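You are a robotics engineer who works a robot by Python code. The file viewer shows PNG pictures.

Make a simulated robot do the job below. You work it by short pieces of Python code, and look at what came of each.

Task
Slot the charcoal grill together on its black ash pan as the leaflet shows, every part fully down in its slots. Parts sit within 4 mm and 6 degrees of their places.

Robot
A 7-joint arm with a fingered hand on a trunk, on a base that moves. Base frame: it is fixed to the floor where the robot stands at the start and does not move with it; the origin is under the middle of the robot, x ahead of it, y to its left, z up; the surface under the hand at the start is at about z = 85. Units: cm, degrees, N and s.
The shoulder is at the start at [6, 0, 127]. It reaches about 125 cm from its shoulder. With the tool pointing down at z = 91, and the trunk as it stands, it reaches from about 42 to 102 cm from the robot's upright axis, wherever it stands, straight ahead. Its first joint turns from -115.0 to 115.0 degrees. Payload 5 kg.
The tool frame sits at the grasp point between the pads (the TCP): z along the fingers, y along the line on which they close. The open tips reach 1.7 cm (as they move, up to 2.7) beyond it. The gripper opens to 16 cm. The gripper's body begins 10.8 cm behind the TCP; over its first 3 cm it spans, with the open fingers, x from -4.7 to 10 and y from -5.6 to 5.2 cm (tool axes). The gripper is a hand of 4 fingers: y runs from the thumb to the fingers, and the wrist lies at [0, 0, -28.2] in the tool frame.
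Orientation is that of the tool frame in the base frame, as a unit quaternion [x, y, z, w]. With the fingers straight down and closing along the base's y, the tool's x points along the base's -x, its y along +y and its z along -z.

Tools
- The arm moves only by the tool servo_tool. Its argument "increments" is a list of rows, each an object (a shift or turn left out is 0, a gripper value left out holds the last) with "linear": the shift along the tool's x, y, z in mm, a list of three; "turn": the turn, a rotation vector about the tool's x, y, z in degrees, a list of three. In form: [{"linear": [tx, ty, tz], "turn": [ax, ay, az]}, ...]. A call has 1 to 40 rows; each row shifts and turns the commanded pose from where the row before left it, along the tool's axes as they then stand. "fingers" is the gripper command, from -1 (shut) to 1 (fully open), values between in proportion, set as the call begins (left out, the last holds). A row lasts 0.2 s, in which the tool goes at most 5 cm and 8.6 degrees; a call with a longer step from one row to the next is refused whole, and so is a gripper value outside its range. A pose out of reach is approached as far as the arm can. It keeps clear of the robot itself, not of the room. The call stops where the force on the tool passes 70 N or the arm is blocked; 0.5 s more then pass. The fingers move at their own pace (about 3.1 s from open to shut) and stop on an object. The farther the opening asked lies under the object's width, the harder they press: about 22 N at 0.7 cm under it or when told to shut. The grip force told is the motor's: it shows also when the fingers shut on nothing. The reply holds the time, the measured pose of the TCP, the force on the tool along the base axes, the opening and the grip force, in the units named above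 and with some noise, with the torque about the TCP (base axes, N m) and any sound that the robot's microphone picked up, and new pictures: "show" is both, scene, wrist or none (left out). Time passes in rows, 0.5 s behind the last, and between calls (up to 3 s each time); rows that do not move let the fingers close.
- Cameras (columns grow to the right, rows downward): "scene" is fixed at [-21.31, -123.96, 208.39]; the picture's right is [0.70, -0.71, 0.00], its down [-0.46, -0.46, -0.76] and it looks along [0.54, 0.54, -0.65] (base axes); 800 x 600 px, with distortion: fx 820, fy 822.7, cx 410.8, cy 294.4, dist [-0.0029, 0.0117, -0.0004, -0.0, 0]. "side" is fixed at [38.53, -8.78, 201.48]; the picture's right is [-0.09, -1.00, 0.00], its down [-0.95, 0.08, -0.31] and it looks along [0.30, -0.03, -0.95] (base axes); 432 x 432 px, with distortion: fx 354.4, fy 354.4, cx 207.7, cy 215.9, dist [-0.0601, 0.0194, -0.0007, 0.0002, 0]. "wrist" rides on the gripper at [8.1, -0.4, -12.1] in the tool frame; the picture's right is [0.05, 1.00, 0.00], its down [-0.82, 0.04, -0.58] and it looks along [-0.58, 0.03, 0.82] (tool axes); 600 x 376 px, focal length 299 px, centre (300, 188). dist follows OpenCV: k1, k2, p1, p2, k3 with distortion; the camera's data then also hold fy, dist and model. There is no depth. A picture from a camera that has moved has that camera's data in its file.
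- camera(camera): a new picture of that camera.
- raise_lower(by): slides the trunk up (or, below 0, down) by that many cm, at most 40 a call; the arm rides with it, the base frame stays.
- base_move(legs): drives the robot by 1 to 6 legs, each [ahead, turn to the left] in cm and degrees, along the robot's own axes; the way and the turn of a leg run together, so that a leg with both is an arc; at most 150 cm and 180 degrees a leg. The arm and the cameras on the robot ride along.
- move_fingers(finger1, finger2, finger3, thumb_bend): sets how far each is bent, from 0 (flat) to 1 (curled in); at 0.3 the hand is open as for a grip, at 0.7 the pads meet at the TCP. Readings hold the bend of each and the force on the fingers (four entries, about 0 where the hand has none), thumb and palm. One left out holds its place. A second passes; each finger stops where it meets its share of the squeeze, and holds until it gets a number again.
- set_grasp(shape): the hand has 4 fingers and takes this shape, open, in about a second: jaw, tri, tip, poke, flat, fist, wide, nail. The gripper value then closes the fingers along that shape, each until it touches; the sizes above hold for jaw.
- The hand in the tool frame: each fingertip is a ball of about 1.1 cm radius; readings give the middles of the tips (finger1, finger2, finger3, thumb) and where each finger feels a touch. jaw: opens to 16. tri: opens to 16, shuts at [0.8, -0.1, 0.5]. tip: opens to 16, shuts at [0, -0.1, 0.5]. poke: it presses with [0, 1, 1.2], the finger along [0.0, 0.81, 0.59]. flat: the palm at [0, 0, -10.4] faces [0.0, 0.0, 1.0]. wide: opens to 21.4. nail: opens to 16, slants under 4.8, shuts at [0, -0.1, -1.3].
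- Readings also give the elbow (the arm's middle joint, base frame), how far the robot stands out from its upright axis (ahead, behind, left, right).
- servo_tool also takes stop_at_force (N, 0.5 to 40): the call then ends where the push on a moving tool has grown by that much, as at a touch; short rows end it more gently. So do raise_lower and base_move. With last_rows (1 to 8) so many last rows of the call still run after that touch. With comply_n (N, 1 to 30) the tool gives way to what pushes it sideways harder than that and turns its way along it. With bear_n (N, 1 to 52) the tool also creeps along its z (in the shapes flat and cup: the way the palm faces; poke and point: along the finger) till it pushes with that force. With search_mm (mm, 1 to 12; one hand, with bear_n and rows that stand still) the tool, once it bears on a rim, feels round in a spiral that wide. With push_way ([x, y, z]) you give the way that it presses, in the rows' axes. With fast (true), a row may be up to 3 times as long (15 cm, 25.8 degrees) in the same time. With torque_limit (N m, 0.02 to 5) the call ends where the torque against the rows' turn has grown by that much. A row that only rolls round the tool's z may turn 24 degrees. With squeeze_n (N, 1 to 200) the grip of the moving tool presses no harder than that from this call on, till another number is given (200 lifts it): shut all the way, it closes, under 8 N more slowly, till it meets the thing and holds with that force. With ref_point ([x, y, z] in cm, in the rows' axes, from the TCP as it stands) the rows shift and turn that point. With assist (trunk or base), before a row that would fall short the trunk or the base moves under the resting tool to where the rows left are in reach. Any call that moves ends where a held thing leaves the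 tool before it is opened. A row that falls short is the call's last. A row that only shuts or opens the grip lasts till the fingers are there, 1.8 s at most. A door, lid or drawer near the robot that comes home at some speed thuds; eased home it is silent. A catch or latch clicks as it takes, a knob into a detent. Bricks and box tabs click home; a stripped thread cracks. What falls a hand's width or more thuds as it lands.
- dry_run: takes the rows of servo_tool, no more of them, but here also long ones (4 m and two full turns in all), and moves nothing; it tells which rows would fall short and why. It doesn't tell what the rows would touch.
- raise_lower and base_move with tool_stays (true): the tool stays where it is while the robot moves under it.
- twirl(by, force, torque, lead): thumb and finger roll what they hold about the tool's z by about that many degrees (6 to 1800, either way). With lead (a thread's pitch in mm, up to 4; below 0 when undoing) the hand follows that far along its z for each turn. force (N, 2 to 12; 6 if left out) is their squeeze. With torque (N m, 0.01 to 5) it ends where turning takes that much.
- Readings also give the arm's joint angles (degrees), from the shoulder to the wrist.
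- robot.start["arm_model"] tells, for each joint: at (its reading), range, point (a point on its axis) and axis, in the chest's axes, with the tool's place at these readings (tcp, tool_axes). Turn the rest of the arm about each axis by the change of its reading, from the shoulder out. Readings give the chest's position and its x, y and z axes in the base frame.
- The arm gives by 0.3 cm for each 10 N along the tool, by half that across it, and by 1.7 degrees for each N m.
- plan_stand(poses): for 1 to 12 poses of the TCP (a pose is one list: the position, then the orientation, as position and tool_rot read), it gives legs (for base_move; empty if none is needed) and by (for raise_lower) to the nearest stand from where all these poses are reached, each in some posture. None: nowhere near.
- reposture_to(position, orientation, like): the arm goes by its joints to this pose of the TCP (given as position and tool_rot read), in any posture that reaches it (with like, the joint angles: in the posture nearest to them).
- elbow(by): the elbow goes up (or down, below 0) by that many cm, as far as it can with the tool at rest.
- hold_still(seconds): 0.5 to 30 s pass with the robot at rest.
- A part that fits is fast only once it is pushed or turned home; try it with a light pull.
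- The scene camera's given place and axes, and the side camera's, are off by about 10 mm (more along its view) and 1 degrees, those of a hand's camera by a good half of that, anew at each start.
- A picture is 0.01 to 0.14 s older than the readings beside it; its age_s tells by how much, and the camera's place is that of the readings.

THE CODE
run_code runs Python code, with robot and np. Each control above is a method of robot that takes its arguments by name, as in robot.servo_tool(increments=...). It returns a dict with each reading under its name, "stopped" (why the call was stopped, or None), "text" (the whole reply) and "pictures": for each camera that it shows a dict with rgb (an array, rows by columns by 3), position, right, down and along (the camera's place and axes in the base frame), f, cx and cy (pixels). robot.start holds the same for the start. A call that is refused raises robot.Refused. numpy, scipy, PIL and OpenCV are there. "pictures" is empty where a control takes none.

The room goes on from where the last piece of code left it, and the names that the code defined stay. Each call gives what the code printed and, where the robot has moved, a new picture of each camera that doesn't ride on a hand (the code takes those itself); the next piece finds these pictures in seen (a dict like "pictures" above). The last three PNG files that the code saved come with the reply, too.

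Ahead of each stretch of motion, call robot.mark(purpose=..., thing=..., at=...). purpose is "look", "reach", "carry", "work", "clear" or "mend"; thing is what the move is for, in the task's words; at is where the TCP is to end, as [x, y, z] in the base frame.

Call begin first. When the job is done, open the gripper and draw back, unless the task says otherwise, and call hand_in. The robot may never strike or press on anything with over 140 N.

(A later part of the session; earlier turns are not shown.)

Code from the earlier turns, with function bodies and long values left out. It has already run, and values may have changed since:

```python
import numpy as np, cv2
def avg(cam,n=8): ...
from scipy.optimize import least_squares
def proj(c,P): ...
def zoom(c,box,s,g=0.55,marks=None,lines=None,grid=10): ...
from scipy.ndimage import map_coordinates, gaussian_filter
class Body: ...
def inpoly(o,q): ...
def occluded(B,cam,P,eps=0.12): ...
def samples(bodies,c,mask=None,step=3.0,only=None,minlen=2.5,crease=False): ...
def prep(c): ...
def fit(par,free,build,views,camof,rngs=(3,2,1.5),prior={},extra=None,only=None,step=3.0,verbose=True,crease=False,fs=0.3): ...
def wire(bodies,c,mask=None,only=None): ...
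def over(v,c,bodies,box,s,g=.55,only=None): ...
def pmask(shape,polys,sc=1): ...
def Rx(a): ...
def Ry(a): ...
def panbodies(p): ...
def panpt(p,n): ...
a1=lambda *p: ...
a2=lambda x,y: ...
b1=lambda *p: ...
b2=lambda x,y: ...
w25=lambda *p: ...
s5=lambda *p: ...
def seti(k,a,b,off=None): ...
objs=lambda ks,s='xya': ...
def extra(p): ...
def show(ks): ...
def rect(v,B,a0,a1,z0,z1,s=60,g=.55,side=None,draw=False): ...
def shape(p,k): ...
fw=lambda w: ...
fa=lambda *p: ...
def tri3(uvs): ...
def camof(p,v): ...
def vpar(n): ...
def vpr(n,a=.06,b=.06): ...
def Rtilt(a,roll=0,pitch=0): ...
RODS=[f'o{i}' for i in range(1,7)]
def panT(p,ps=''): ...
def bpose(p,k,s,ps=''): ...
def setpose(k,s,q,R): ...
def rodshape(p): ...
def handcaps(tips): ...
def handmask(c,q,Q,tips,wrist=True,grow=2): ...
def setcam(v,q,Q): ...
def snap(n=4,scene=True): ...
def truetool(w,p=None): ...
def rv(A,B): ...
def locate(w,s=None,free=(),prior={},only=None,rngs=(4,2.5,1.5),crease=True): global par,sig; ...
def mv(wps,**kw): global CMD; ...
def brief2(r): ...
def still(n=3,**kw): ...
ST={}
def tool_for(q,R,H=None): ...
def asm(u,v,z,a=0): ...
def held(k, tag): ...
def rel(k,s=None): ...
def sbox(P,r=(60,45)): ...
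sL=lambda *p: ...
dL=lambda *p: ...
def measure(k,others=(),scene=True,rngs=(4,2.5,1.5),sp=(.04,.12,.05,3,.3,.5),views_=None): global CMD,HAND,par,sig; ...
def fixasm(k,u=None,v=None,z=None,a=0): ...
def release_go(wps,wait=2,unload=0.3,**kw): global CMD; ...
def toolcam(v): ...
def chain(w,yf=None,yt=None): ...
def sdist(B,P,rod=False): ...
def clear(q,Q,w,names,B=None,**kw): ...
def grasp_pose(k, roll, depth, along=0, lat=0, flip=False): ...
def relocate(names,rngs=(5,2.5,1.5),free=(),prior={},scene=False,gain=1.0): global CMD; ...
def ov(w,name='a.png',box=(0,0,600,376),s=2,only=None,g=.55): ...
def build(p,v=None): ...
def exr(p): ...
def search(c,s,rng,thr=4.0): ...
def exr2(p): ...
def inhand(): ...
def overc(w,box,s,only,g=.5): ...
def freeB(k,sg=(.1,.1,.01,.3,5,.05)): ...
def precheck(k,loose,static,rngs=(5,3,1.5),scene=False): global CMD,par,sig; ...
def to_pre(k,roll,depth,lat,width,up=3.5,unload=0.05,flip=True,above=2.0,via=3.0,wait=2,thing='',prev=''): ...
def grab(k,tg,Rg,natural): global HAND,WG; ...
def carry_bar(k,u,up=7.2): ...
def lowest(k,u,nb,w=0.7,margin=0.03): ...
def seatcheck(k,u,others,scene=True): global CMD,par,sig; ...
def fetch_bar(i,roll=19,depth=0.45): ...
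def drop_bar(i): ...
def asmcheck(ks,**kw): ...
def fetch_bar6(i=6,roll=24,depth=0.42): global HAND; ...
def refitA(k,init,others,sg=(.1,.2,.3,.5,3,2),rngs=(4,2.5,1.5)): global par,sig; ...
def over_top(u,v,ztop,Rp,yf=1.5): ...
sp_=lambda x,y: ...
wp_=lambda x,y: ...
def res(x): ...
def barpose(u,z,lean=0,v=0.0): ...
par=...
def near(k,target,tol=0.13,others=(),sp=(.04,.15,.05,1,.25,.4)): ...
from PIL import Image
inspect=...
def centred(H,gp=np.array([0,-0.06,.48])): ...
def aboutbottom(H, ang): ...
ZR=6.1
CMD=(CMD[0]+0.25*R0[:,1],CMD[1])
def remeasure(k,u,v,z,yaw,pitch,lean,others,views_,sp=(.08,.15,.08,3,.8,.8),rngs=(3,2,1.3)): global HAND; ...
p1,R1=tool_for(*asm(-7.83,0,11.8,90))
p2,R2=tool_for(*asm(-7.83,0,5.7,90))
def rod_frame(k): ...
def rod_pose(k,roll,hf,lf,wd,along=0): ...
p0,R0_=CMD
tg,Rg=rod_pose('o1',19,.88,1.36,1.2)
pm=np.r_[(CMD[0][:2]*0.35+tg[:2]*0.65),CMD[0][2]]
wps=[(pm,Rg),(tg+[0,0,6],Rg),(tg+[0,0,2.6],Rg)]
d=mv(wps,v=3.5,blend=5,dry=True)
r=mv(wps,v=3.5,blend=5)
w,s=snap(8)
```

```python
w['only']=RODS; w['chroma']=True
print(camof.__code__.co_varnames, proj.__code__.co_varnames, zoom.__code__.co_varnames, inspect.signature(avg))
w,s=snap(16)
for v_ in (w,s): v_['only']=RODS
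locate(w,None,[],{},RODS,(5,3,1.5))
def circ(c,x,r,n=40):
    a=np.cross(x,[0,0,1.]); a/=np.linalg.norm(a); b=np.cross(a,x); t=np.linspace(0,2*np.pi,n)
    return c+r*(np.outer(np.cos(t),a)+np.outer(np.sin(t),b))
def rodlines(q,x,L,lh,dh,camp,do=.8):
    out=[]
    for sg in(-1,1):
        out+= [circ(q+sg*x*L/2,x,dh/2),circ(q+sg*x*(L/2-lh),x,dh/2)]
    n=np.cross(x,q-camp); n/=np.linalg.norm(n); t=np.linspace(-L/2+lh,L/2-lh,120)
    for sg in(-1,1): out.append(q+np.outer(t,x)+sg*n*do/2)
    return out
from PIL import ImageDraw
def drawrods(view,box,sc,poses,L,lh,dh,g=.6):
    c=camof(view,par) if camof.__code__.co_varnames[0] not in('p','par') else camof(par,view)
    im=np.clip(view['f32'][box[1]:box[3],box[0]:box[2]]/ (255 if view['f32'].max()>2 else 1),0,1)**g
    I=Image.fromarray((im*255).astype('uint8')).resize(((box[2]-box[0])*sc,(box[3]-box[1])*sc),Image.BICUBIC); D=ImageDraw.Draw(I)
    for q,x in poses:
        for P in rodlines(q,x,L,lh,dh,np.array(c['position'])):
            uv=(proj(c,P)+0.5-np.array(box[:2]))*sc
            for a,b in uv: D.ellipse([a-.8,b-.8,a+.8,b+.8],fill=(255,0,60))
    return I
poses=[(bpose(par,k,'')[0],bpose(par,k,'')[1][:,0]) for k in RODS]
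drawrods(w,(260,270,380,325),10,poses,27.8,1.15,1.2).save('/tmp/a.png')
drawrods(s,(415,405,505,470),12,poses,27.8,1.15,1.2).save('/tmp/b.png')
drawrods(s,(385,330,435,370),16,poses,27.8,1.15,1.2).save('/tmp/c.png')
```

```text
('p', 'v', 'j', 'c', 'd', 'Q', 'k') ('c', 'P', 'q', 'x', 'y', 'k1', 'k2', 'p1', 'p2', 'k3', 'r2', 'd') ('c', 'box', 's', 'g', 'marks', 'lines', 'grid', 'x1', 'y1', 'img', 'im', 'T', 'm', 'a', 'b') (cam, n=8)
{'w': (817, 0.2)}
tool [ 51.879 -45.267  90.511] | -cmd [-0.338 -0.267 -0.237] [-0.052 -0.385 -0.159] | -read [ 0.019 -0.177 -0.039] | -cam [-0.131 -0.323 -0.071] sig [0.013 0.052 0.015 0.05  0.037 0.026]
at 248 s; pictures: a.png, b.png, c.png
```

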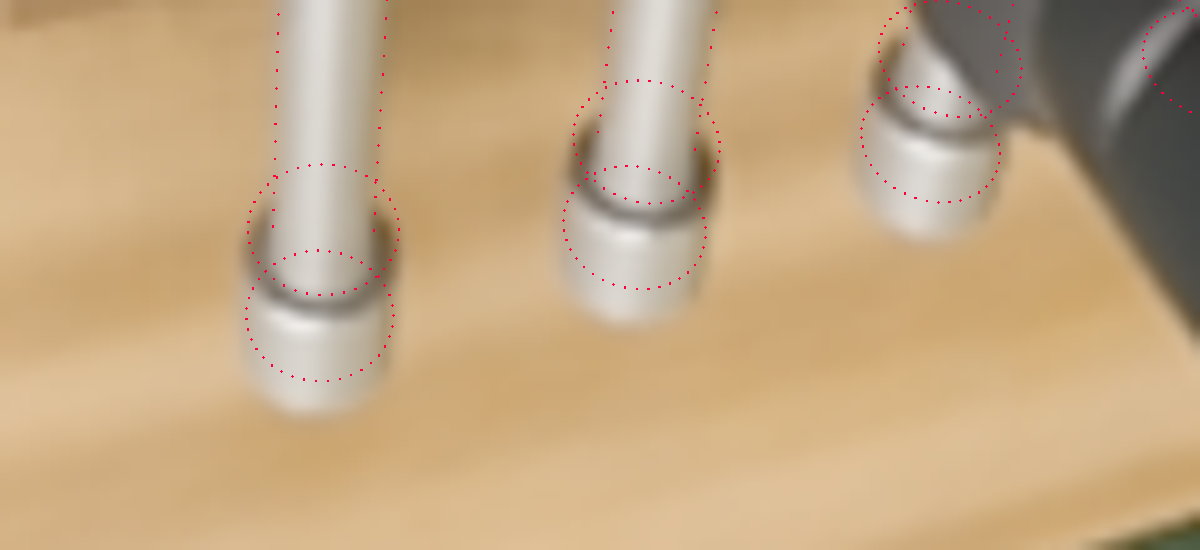

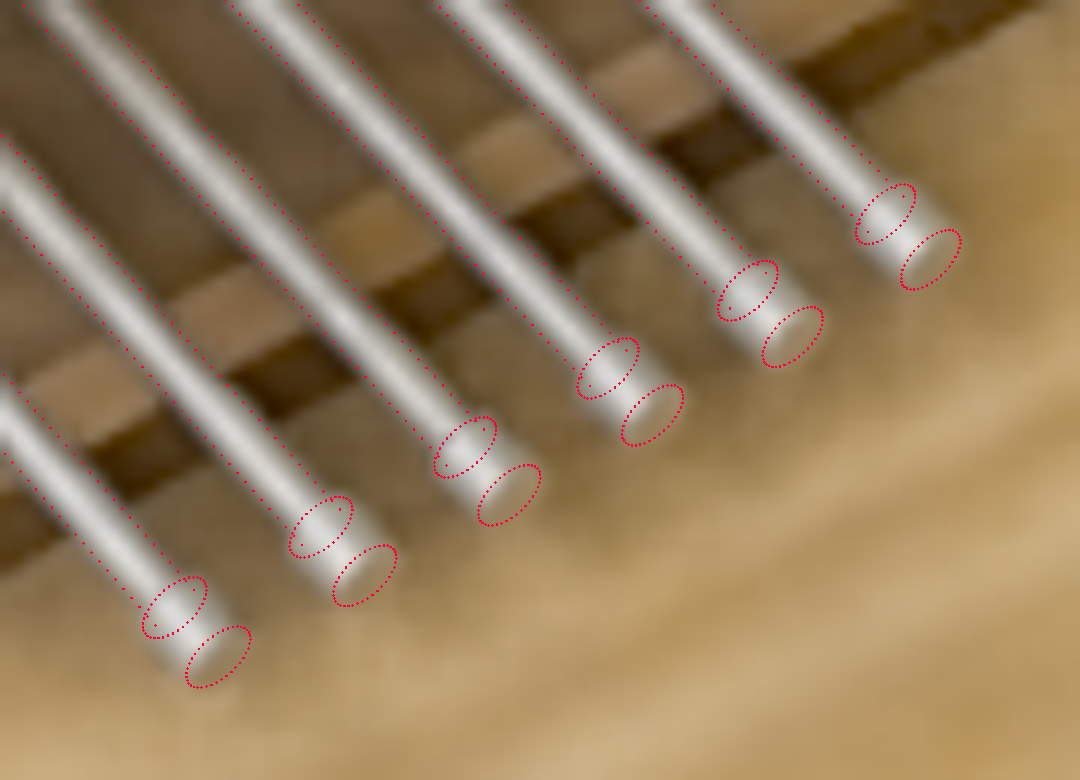

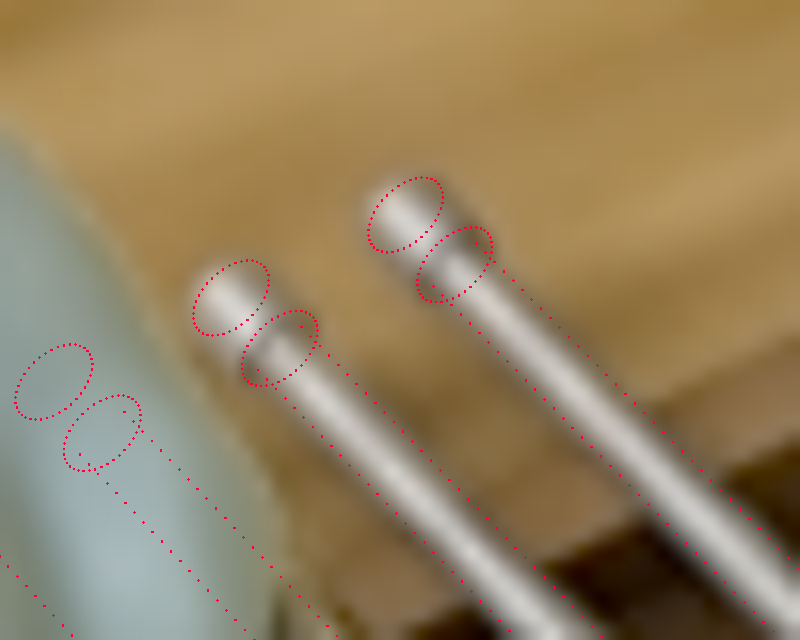

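```python
print(w['mask'].dtype,w['mask'].shape,w['mask'].mean(), s.get('mask',np.zeros(1)).mean(), w['f32'].max(), s.keys())
LS,LE,RH,RS=12.8,14.0,0.62,0.40
def lum(v):
    if 'L_' not in v:
        f=v['f32']/(255. if v['f32'].max()>2 else 1); v['L_']=gaussian_filter(f.mean(2),0.5); v['C_']=np.stack([gaussian_filter(f[...,i],0.5) for i in range(3)],-1)
    return v['L_']
def samp(img,uv): return map_coordinates(img,[uv[...,1],uv[...,0]],order=3,mode='nearest',prefilter=False) if False else map_coordinates(img,[uv[...,1],uv[...,0]],order=1,mode='nearest')
def rodpts(q,x,C,t,sg):
    d=q-C; d=d-x*(d@x); D=np.linalg.norm(d); n=np.cross(x,d/D); m=-d/D
    return q+np.outer(t,x)+np.outer(sg,n)*RS*np.sqrt(1-(RS/D)**2)+m*RS*RS/D
def toward(q,x,C):
    d=C-q; d=d-x*(d@x); return d/np.linalg.norm(d)
def okpix(v,uv,m=3):
    H,W=v['f32'].shape[:2]; ok=(uv[:,0]>m)&(uv[:,0]<W-1-m)&(uv[:,1]>m)&(uv[:,1]<H-1-m)
    i=np.clip(np.round(uv).astype(int),0,[W-1,H-1])
    return ok&~v['mask'][i[:,1],i[:,0]] if v.get('mask') is not None else ok
def shaft_obs(v,c,q,x,rng):
    # centre line of the shaft: the two edges found as a pair
    C=np.array(c['position']); L=lum(v); t=np.linspace(-12.0,12.0,81 if v['cam']=='wrist' or v['cam']=='w' else 41)
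    A=proj(c,rodpts(q,x,C,t,-np.ones(len(t)))); B=proj(c,rodpts(q,x,C,t,np.ones(len(t)))); M=(A+B)/2
    T=proj(c,q+np.outer(t+.1,x))-proj(c,q+np.outer(t,x)); T/=np.linalg.norm(T,axis=1)[:,None]; N=np.c_[-T[:,1],T[:,0]]
    hw=np.abs(((B-A)*N).sum(1))/2; ok=okpix(v,A)&okpix(v,B)&(((q+np.outer(t,x)-C)@np.array(c['along']))>3)
    ds=np.arange(-rng,rng+.01,.1); out=[]
    for i in np.where(ok)[0]:
        def g(off,sg):
            p=M[i]+np.outer(ds+off,N[i]); r_=0
            for tt in(-1,0,1):
                pp=p+tt*T[i]
                a=np.stack([samp(v['C_'][...,ch],pp-sg*.6*N[i]) for ch in range(3)],-1); b=np.stack([samp(v['C_'][...,ch],pp+sg*.6*N[i]) for ch in range(3)],-1)
                r_=r_+(a-b)
            return r_/3
        ga,gb=g(-hw[i],-1),g(hw[i],1)
        sc=np.sqrt(np.linalg.norm(ga,axis=1)*np.linalg.norm(gb,axis=1))*np.exp(-.15*(ds/rng)**2)
        j=sc.argmax()
        if 0<j<len(ds)-1 and sc[j]>.02: out.append((t[i],M[i]+ds[j]*N[i],N[i]))
    return out
def ring_obs(v,c,q,x,end=-1,rng=.9):
    C=np.array(c['position']); m=toward(q,x,C); L=lum(v); ts=np.arange(-rng,rng+.001,.02); n=np.cross(x,m); pr=0
    for a in np.radians([-35,-17,0,17,35]):
        uv=proj(c,q+np.outer(end*(LS+ts),x)+.51*(m*np.cos(a)+n*np.sin(a))); pr=pr+samp(L,uv)/5
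        if not okpix(v,uv,1)[len(ts)//2]: return None
    k=14; sc=np.r_[np.zeros(k),np.minimum(pr[:-2*k],pr[2*k:])*.5+(pr[:-2*k]+pr[2*k:])*.25-pr[k:-k],np.zeros(k)]; j=sc.argmax()
    if sc[j]<.02: return None
    ww_=np.clip(sc-sc[j]*.5,0,None)*(np.abs(ts-ts[j])<.3); t0=(ww_@ts)/ww_.sum()
    uv=proj(c,(q+end*(LS+t0)*x+.51*m)[None])[0]; T=proj(c,(q+end*(LS+t0+.1)*x+.51*m)[None])[0]-uv
    return uv,T/np.linalg.norm(T),t0
def rodres(c,q,x,obs,ring):
    C=np.array(c['position']); r=[]
    if obs:
        t=np.array([o[0] for o in obs]); U=np.array([o[1] for o in obs]); N=np.array([o[2] for o in obs])
        M=(proj(c,rodpts(q,x,C,t,-np.ones(len(t))))+proj(c,rodpts(q,x,C,t,np.ones(len(t)))))/2
        r.append(((M-U)*N).sum(1)/.6)
    if ring is not None:
        r.append(np.array([(proj(c,(q-LS*x+.51*toward(q,x,C))[None])[0]-ring[0])@ring[1]/.3]))
    return np.concatenate(r) if r else np.zeros(0)
def soft(r): return np.sign(r)*np.sqrt(2*(np.sqrt(1+r*r)-1))
def rackloc(w,ks,rngs=(6,3,1.5)):
    global par,CMD
    vp=vpar(w['id']); pri=vpr(w['id'],.16,.15); P={k:(lambda a:(a[0],a[1][:,0]))(bpose(par,k,ST.get(k,''))) for k in ks}
    for n in vp: par[n]=0.
    for rng in rngs:
        c=camof(par,w); O={k:(shaft_obs(w,c,*P[k],rng),ring_obs(w,c,*P[k])) for k in ks}
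        def f(z):
            p=dict(par); p.update(zip(vp,z)); c=camof(p,w)
            return np.concatenate([soft(rodres(c,*P[k],*O[k])) for k in ks]+[[(p[n]-pri[n][0])/pri[n][1] for n in vp]])
        S=least_squares(f,[par[n] for n in vp],diff_step=None); par.update(zip(vp,S.x))
    c=camof(par,w); q,Q=truetool(w)
    print({k:(len(O[k][0]),round(float(np.std(rodres(c,*P[k],O[k][0],None))*.6),2) if O[k][0] else None,None if O[k][1] is None else round(ring_obs(w,c,*P[k])[2],2)) for k in ks})
    print('tool',q,'| -cmd',q-w['cmd'][0],rv(Q,w['cmd'][1]),'| -read',q-w['read'][0],'| -cam',q-w['camread'][0],np.sqrt(np.diag(np.linalg.inv(S.jac.T@S.jac))))
    CMD=(q,Q); return O
print(w['cam'],s['cam'],vpr(w['id'],.16,.15))
O=rackloc(w,RODS)
drawrods(w,(260,270,380,325),10,poses,28.0,1.2,1.24).save('/tmp/a.png')
drawrods(w,(200,0,600,376),3,poses,28.0,1.2,1.24).save('/tmp/b.png')
```

```text
bool (376, 600) 0.46492464539007095 0.04221875 242.125 dict_keys(['position', 'right', 'down', 'along', 'f', 'cx', 'cy', 'fy', 'dist', 'model', 'age_s', 'rgb', 'f32', 'cam', 'state', 'st', 'mask', 'only'])
W S {'W83_0': (0, 0.16), 'W83_1': (0, 0.16), 'W83_2': (0, 0.16), 'W83_3': (0, 0.15), 'W83_4': (0, 0.15), 'W83_5': (0, 0.15)}
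{'o1': (26, 0.3, np.float64(-0.0)), 'o2': (10, 0.31, np.float64(0.0)), 'o3': (8, 0.08, None), 'o4': (9, 0.05, None), 'o5': (11, 0.08, None), 'o6': (13, 0.1, None)}
tool [ 51.924 -44.938  90.594] | -cmd [-0.294  0.062 -0.153] [ 0.079 -0.089 -0.098] | -read [0.064 0.152 0.044] | -cam [-0.086  0.006  0.013] [0.029 0.088 0.046 0.112 0.108 0.071]
at 248 s; pictures: a.png, b.png
```

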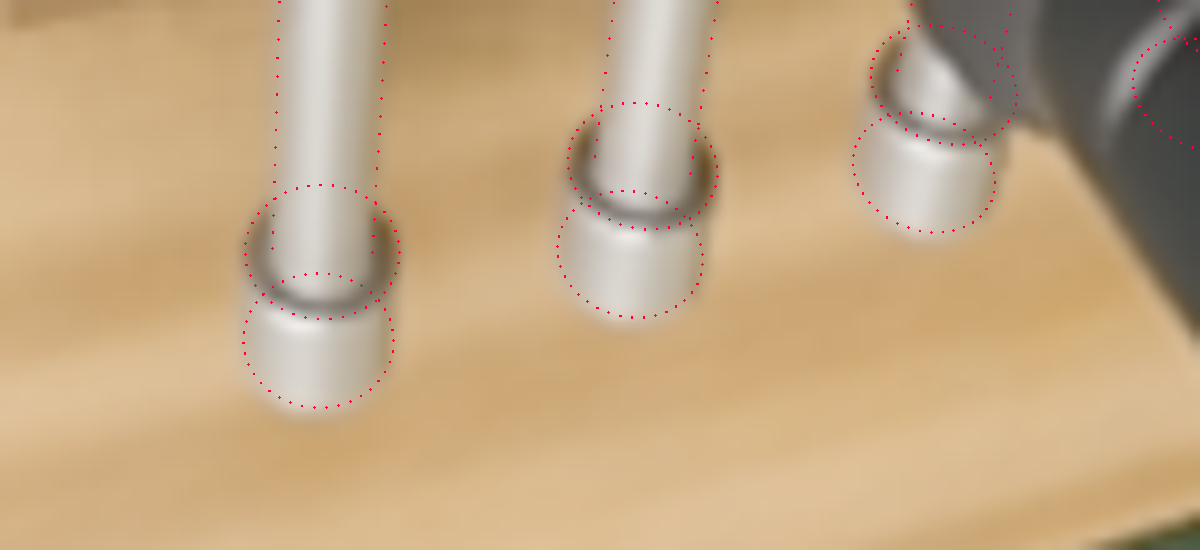

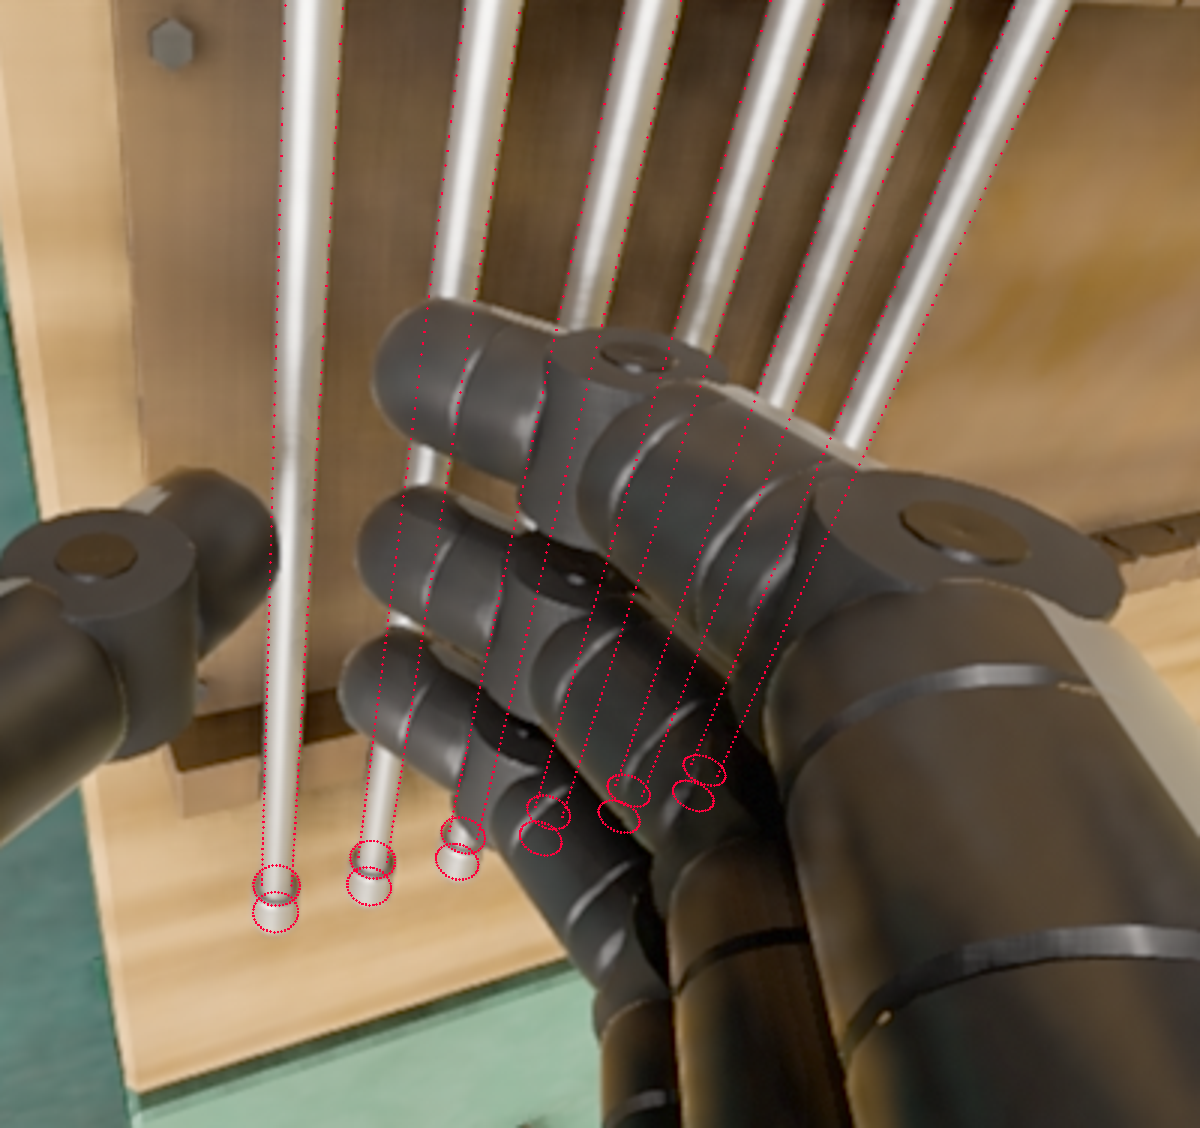

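```python
_src=None
def shaft_obs(v,c,q,x,rng):
    C=np.array(c['position']); L=lum(v); t=np.linspace(-12.0,12.0,81 if v['cam']=='W' else 49)
    A=proj(c,rodpts(q,x,C,t,-np.ones(len(t)))); B=proj(c,rodpts(q,x,C,t,np.ones(len(t)))); M=(A+B)/2
    T=proj(c,q+np.outer(t+.1,x))-proj(c,q+np.outer(t,x)); T/=np.linalg.norm(T,axis=1)[:,None]; N=np.c_[-T[:,1],T[:,0]]
    hw=np.abs(((B-A)*N).sum(1))/2; ok=okpix(v,A)&okpix(v,B)&(((q+np.outer(t,x)-C)@np.array(c['along']))>3)
    ds=np.arange(-rng,rng+.01,.1); out=[]
    for i in np.where(ok)[0]:
        def g(off,sg):
            p=M[i]+np.outer(ds+off,N[i]); r_=0
            for tt in(-1,0,1):
                pp=p+tt*T[i]
                a=np.stack([samp(v['C_'][...,ch],pp-sg*.6*N[i]) for ch in range(3)],-1); b=np.stack([samp(v['C_'][...,ch],pp+sg*.6*N[i]) for ch in range(3)],-1)
                r_=r_+(a-b)
            return r_/3
        ga,gb=g(-hw[i],-1),g(hw[i],1)
        sc=np.sqrt(np.linalg.norm(ga,axis=1)*np.linalg.norm(gb,axis=1))*np.exp(-.15*(ds/rng)**2)
        j=sc.argmax()
        if 0<j<len(ds)-1 and sc[j]>.02: out.append((t[i],M[i]+ds[j]*N[i],N[i]))
    return out
tg,Rg=rod_pose('o1',19,.86,1.36,1.12)
print(clear(tg,Rg,1.12,['o1','o2']))
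r=mv([(np.r_[tg[:2],tg[2]+1.4],Rg),(tg,Rg)],v=0.6,stop_at_force=2.5)
w,s=snap(8); O=rackloc(w,RODS)
q,R=rod_frame('o1'); lat=np.cross(R[:,0],[0,0,1])
for nm,t_ in zip(['f1','f2','f3','th'],r['fingertips']):
    P=CMD[0]+CMD[1]@np.array(t_)-q; print(nm,round(P@lat,2),round(P[2],2))
drawrods(w,(200,0,600,376),3,poses,28.0,1.2,1.24).save('/tmp/b.png')
```

```text
{'o1': (0.1, 'f3@0.0'), 'o2': (0.16, 'f3@0.0')}
t 249.5 pos [52.42, -44.83, 88.06] cmd [ 52.255 -45.007  88.141] F [-0.7, 0.3, -0.2] M [-0.02, -0.01, 0.0] w 1.14 gf 0.0 ff [0.0, 0.0, 0.0, 0.0, 0.0, 0.2] tips [[1.63, 0.65], [1.62, 0.63], [1.61, 0.68], [-1.76, 0.42]] j7 -47.1 
{'o1': (48, 0.26, np.float64(-0.01)), 'o2': (26, 0.27, np.float64(-0.0)), 'o3': (14, 0.08, np.float64(0.01)), 'o4': (17, 0.14, None), 'o5': (21, 0.09, None), 'o6': (24, 0.1, None)}
tool [ 52.358 -44.895  88.124] | -cmd [ 0.104  0.112 -0.017] [ 0.066 -0.082 -0.132] | -read [-0.062 -0.065  0.064] | -cam [-0.034 -0.029  0.047] [0.021 0.077 0.033 0.094 0.081 0.058]
f1 1.44 0.79
f2 1.41 0.8
f3 1.41 0.75
th -1.85 -0.1
at 249 s; pictures: scene, side, b.png
```

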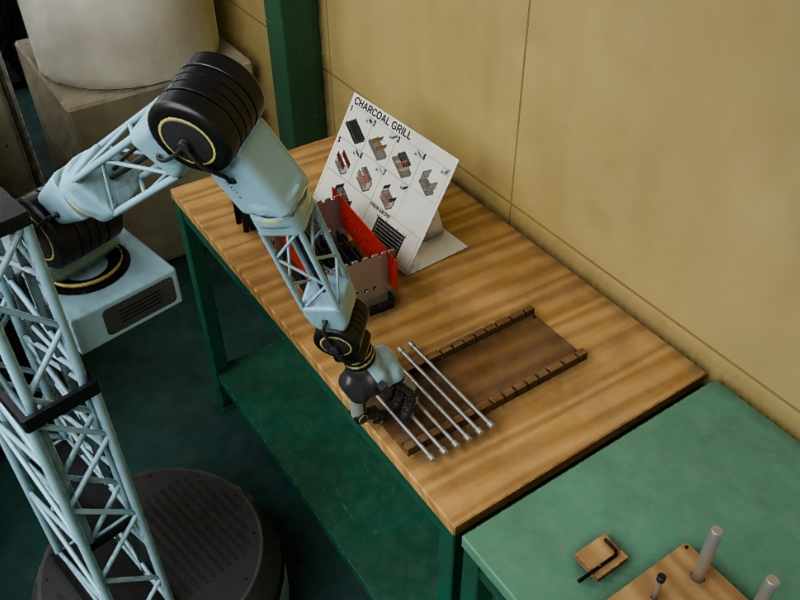

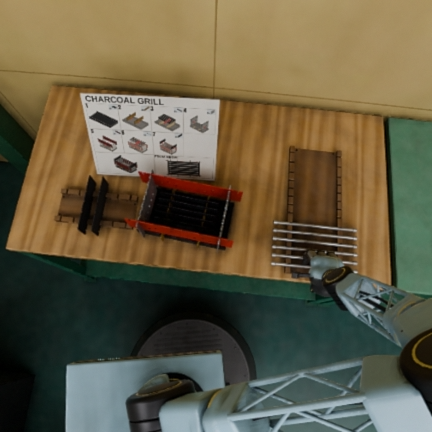

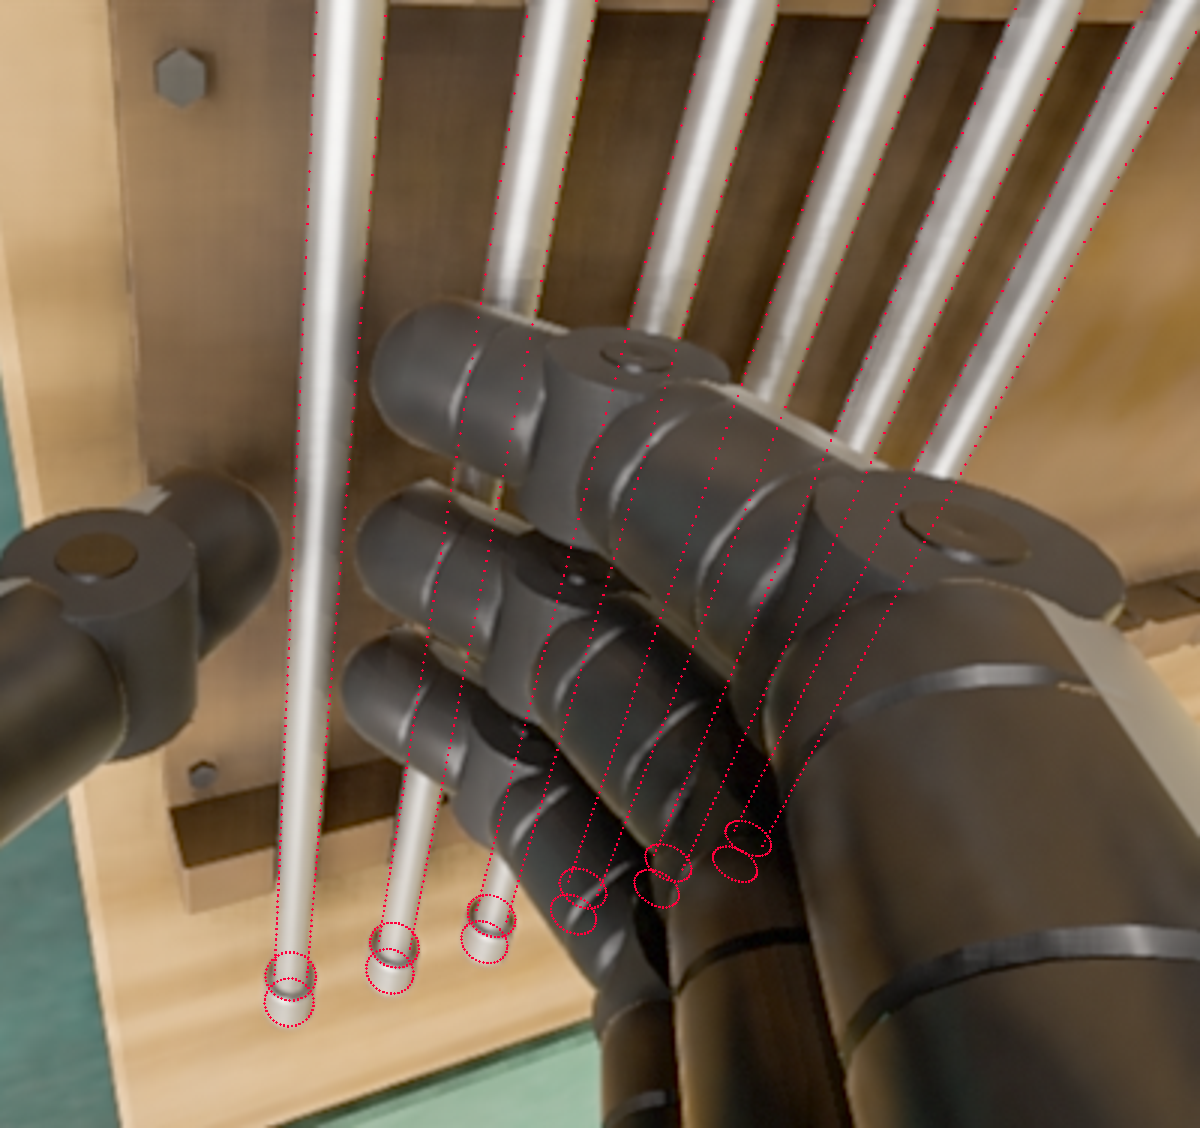

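```python
r=still(2,fingers=-1,squeeze_n=10)
print(r['text'][:700])
q0,R0=rod_frame('o1'); HAND=(CMD[1].T@(q0-CMD[0]),CMD[1].T@R0); print(HAND[0])
w0,s0=snap(4)
if r['gripper_force']>5:
    robot.mark(purpose='carry',thing='first grate rod',at=[float(x) for x in asm(5.93,0,15)[0]])
    p0,R0_=CMD
    r=mv([(p0+[0,0,2.0],R0_)],v=0.7,stop_at_force=6)
    w,s=snap(8)
    pz=[(CMD[0]+CMD[1]@HAND[0],(CMD[1]@HAND[1])[:,0])]
    drawrods(w,(200,0,600,376),3,pz,28.0,1.2,1.24).save('/tmp/b.png')
    drawrods(s,(330,330,500,480),6,pz,28.0,1.2,1.24).save('/tmp/c.png')
```

```text
t 250.6 pos [52.43, -44.85, 88.07] cmd [ 52.358 -44.895  88.124] F [0.68, -0.17, 0.71] M [0.02, 0.02, 0.05] w 0.44 gf 9.6 ff [2.8, 2.4, 3.1, 0.0, 7.0, 0.0] tips [[1.15, 0.63], [1.12, 0.59], [1.18, 0.6], [-1.4, 0.33]] j7 -47.1 
    touch: [[2.97, 0.23, 0.89], [0.0, 0.31, 0.87], [-3.05, 0.35, 0.76], [-0.05, -0.53, 0.76]]
time_s: 250.6
position: [52.43, -44.85, 88.07]
tool_rot: [0.76, 0.629, 0.105, 0.126]
force: [1.7, -0.4, 0.6]
mean force: [0.68, -0.17, 0.71]
moment: [0.02, 0.02, 0.05]
gripper_width: 0.44
gripper_force: 9.6
shape: jaw
bend: [0.7, 0.7, 0.7, 0.69]
finger forces: [2.8, 2.4, 3.1, 0.0, 7.0, 0.0]
fingertips: [[2.96, 1.15, 0.63], [0.0, 1.12, 0.59], [-3.04, 1.18, 0.6], [0.12, -1.4, 0.33]]
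touch: [[2.97, 0.23, 0.89], [0.0, 0.31, 0.87], [-3.05, 0.35, 0.76], [-0.05, -0.53, 0.76]]
joint angles: [80.3, 46.8, 21.1, 127.0, -8.8, -2.6, -47.1]
elbow: [27.98, -38.3, 158.08]
joints allow a turn about the tool's z of: [260.0, -200.0]
trunk travel left (down, up): [-62.4, 36.6]
robot x, y, heading: [13.92, 0.15,
[-0.13   0.023  0.928]
t 251.8 pos [52.38, -45.15, 89.07] cmd [ 52.372 -45.09   89.064] F [0.3, 0.3, 0.1] M [0.0, 0.02, 0.01] w 0.03 gf 10.3 ff [0.1, 0.0, 0.1, 0.0, 0.0, 0.0] tips [[0.76, 0.52], [0.98, 0.65], [0.83, 0.6], [-1.11, 0.35]] j7 -46.9 STOP stopped in row 3: the held thing left the tool; the commanded pose is now the measured one
at 252 s; pictures: scene, side, b.png, c.png
```

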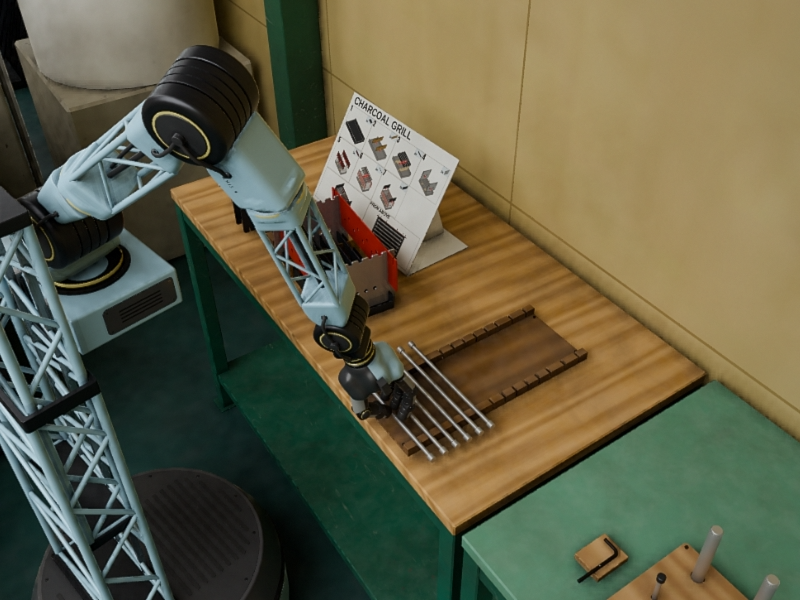

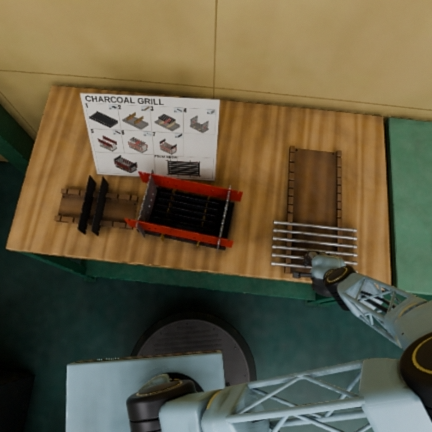

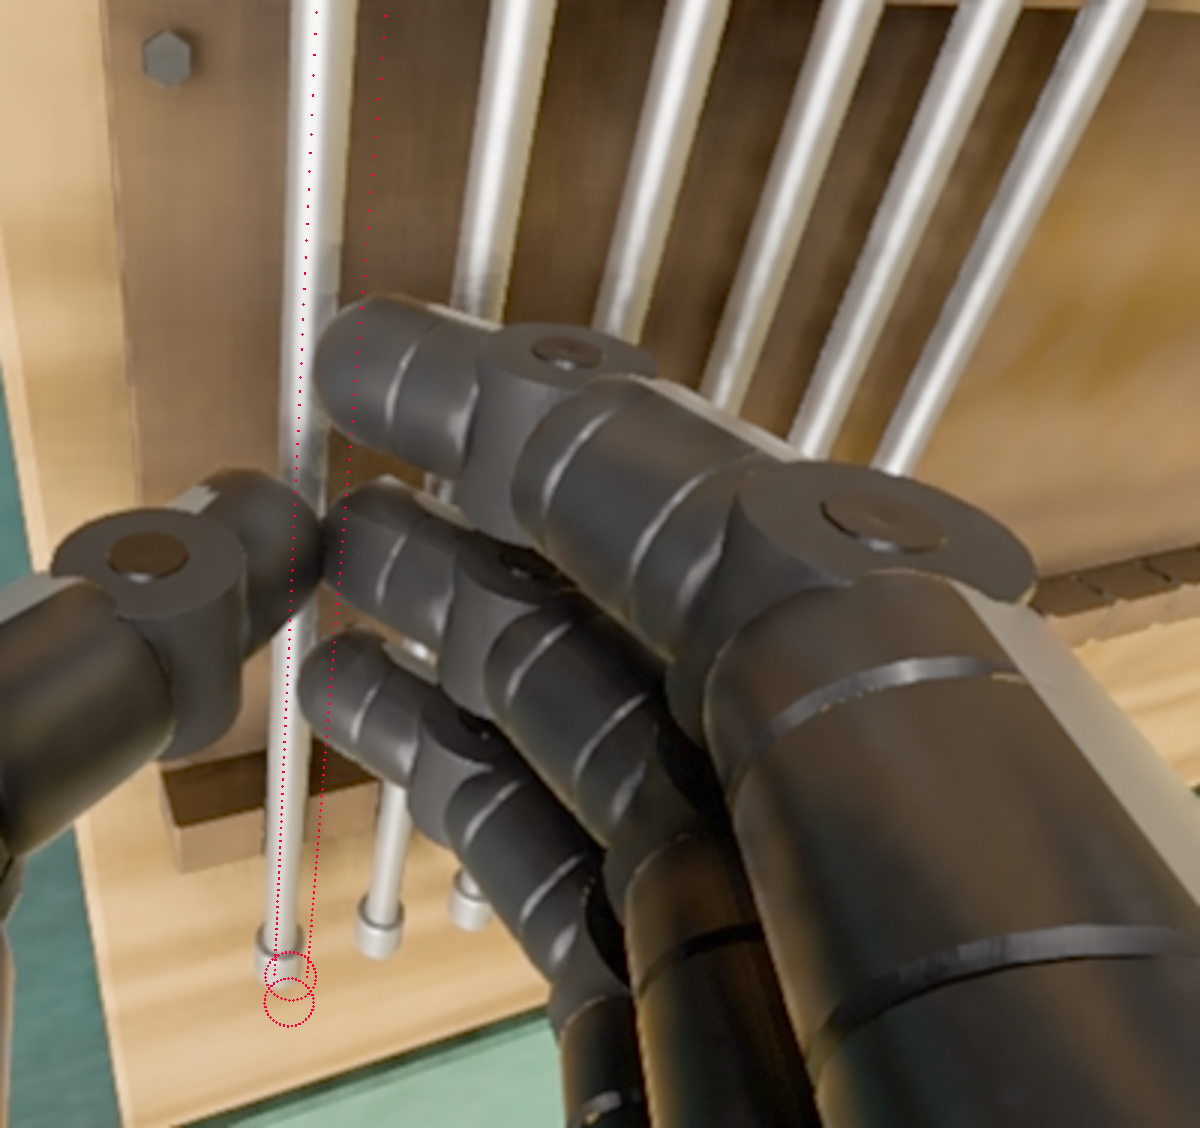

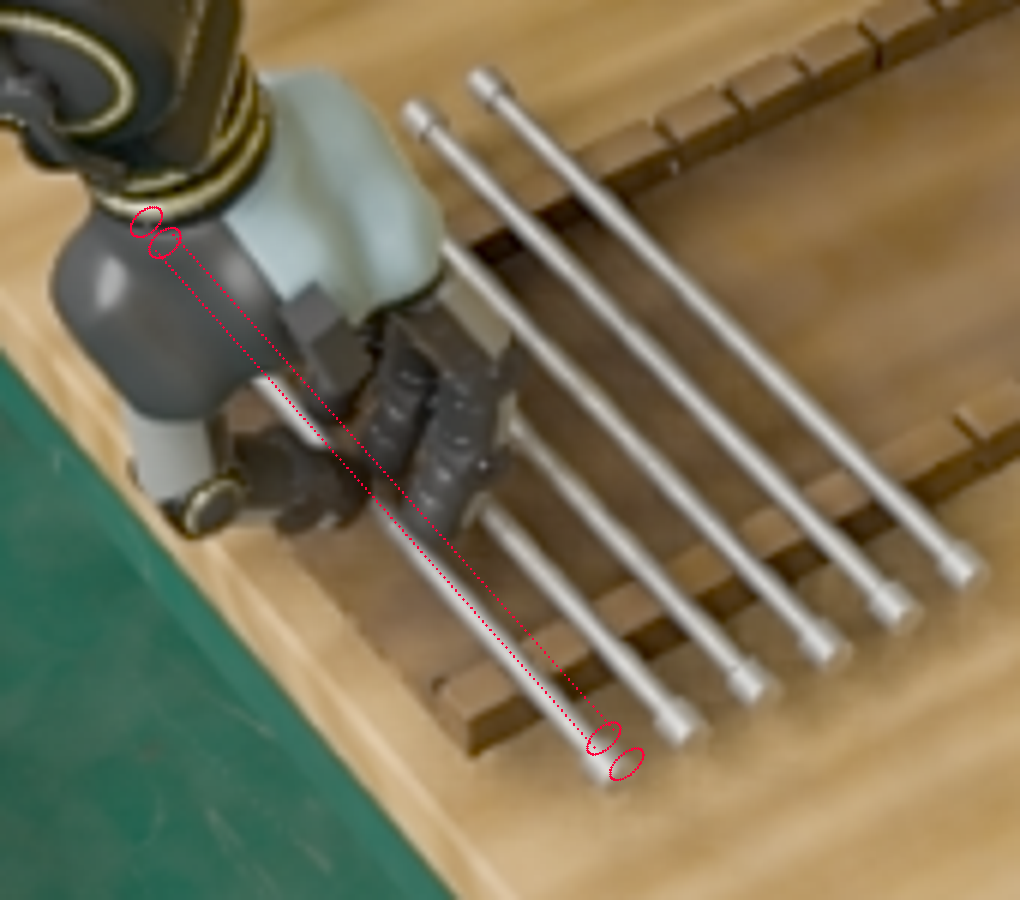

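```python
O=rackloc(w,RODS)
tg,Rg=rod_pose('o1',19,.45,1.36,1.12)
robot.mark(purpose='mend',thing='first grate rod',at=[float(x) for x in tg])
r=release_go([(np.r_[tg[:2],tg[2]+.7],Rg),(tg,Rg)],wait=3,unload=0.0,fingers=fw(1.15),v=0.25,stop_at_force=3.5)
print(r['text'][:600])
w,s=snap(8); O=rackloc(w,RODS)
def tipsrel(k,r):
    q,R=rod_frame(k); lat=np.cross(R[:,0],[0,0,1])
    print([(nm,round(float((CMD[0]+CMD[1]@np.array(t_)-q)@lat),2),round(float((CMD[0]+CMD[1]@np.array(t_)-q)[2]),2)) for nm,t_ in zip(['f1','f2','f3','th'],r['fingertips'])])
tipsrel('o1',r)
drawrods(w,(200,0,600,376),3,poses,28.0,1.2,1.24).save('/tmp/b.png')
```

```text
{'o1': (34, 0.32, np.float64(-0.02)), 'o2': (23, 0.26, np.float64(0.02)), 'o3': (14, 0.05, None), 'o4': (18, 0.06, None), 'o5': (22, 0.07, None), 'o6': (26, 0.11, None)}
tool [ 52.303 -45.012  89.086] | -cmd [-0.07   0.077  0.023] [-0.039 -0.234 -0.08 ] | -read [-0.077  0.138  0.016] | -cam [-0.062  0.017  0.029] [0.024 0.083 0.037 0.098 0.09  0.059]
t 254.6 pos [52.45, -45.03, 87.83] cmd [ 52.255 -45.007  87.731] F [0.8, 0.6, 1.0] M [0.0, 0.0, 0.0] w 1.15 gf 0.1 ff [0.1, 0.0, 0.2, 0.0, 0.3, 0.1] tips [[1.56, 0.66], [1.59, 0.58], [1.65, 0.73], [-1.81, 0.44]] j7 -47.0 
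    touch: [-, -, -, [-0.37, -2.01, 1.94]]
time_s: 254.6
position: [52.45, -45.03, 87.83]
tool_rot: [0.76, 0.629, 0.105, 0.126]
force: [0.8, 0.6, 1.0]
moment: [0.0, 0.0, 0.0]
gripper_width: 1.15
gripper_force: 0.1
shape: jaw
bend: [0.67, 0.67, 0.67, 0.67]
finger forces: [0.1, 0.0, 0.2, 0.0, 0.3, 0.1]
fingertips: [[3.06, 1.56, 0.66], [-0.04, 1.59, 0.58], [-2.96, 1.65, 0.73], [-0.07, -1.81, 0.44]]
touch: [-, -, -, [-0.37, -2.01, 1.94]]
joint angles: [80.3, 47.1, 21.0, 127.0, -9.1, -2.8, -47.0]
elbow: [28.21, -38.51, 157.95]
joints allow a turn about the tool's z of: [250.0, -200.0]
trunk travel left (down, up): [-62.4, 36.6]
robot x, y, 
{'o1': (44, 0.3, np.float64(-0.02)), 'o2': (26, 0.27, np.float64(-0.0)), 'o3': (12, 0.04, np.float64(0.03)), 'o4': (17, 0.19, None), 'o5': (21, 0.14, None), 'o6': (22, 0.09, None)}
tool [ 52.258 -44.952  87.853] | -cmd [0.003 0.055 0.122] [ 0.062 -0.085 -0.159] | -read [-0.192  0.078  0.023] | -cam [-0.104 -0.166  0.097] [0.021 0.079 0.033 0.094 0.082 0.059]
[('f1', 1.29, 0.49), ('f2', 1.28, 0.57), ('f3', 1.38, 0.44), ('th', -1.98, -0.41)]
at 255 s; pictures: scene, side, b.png
```

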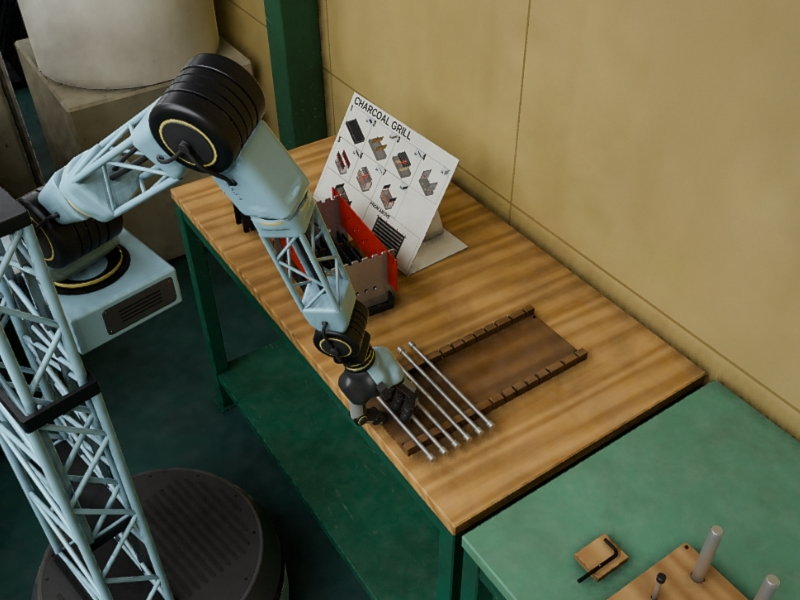

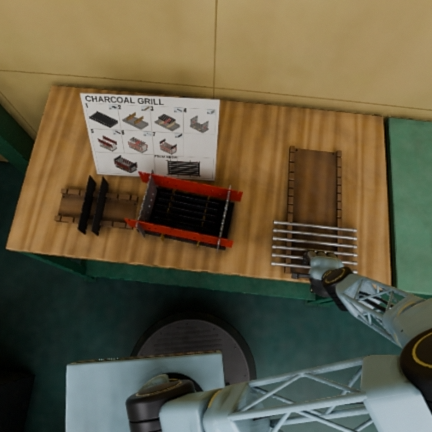

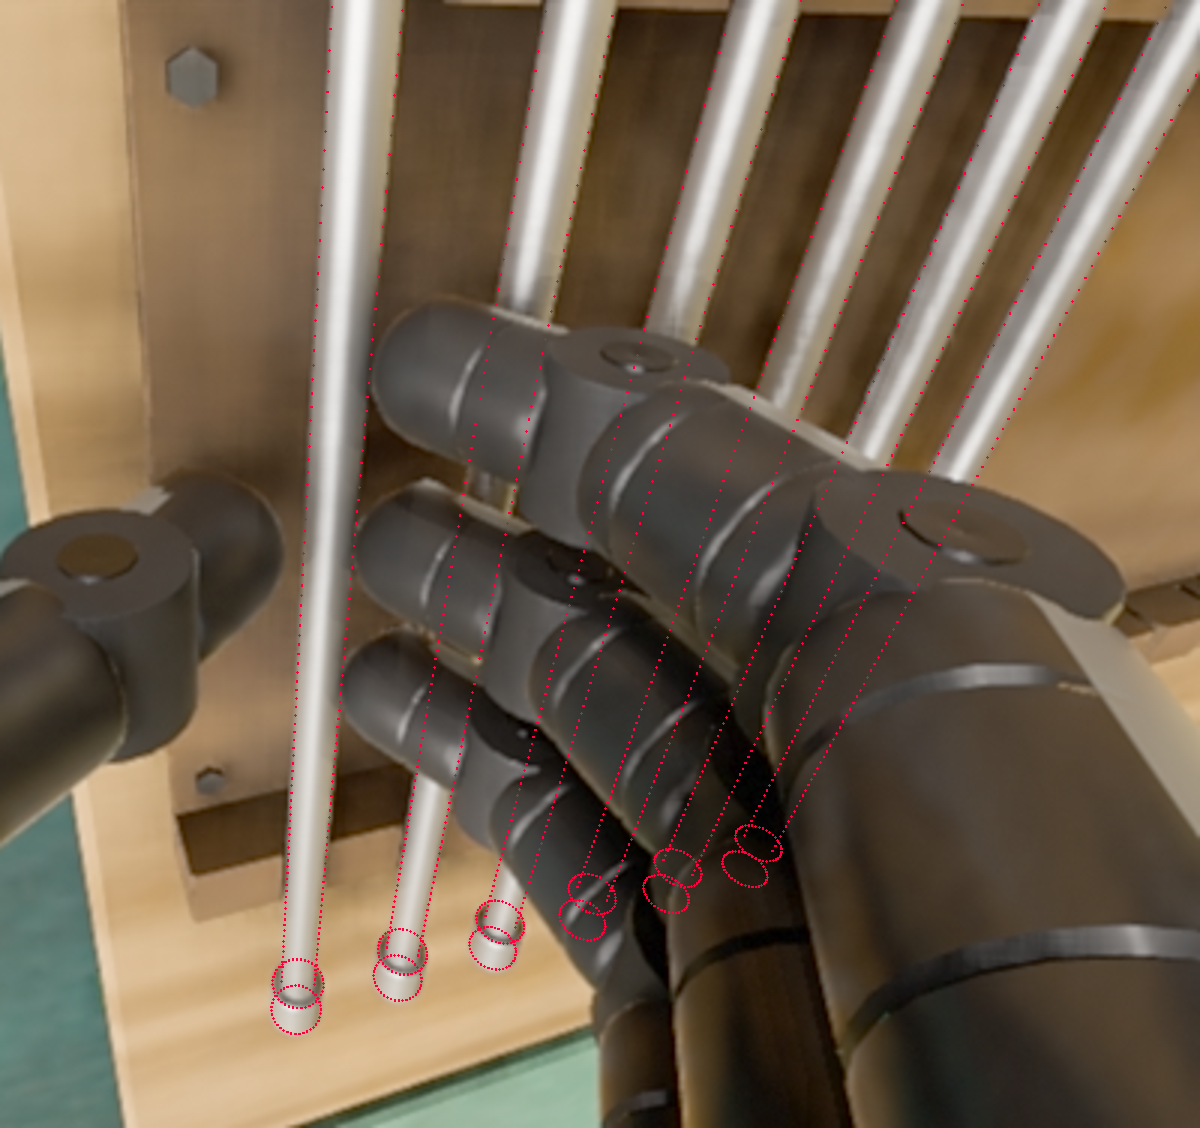

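```python
r=still(2,fingers=-1,squeeze_n=12)
def mismatch(r):
    tp=np.array(r['fingertips']); tc=r['touch']; A=[]
    for i in range(4):
        t_=tc[i]
        if t_ is None or isinstance(t_,str) or len(t_)!=3: A.append(None); continue
        d=np.array(t_,float)-tp[i]; A.append(round(float(np.degrees(np.arctan2(d[2],abs(d[1])))),0))
    return A
print(mismatch(r), r['touch'])
q0,R0=rod_frame('o1'); HAND=(CMD[1].T@(q0-CMD[0]),CMD[1].T@R0); print(HAND[0])
```

```text
t 255.8 pos [52.5, -45.06, 87.81] cmd [ 52.258 -44.952  87.853] F [1.61, -0.48, 1.7] M [-0.04, -0.05, 0.03] w 0.27 gf 11.8 ff [4.4, 4.4, 5.1, 0.0, 10.3, 0.0] tips [[1.14, 0.64], [1.17, 0.56], [1.2, 0.67], [-1.36, 0.41]] j7 -47.0 
    touch: [[2.94, 0.3, 0.7], [0.03, 0.42, 0.64], [-2.94, 0.45, 0.73], [-0.12, -0.4, 0.58]]
[4.0, 6.0, 5.0, 10.0] [[2.94, 0.3, 0.7], [0.03, 0.42, 0.64], [-2.94, 0.45, 0.73], [-0.12, -0.4, 0.58]]
[-0.054  0.194  0.701]
at 256 s; pictures: scene, side
```

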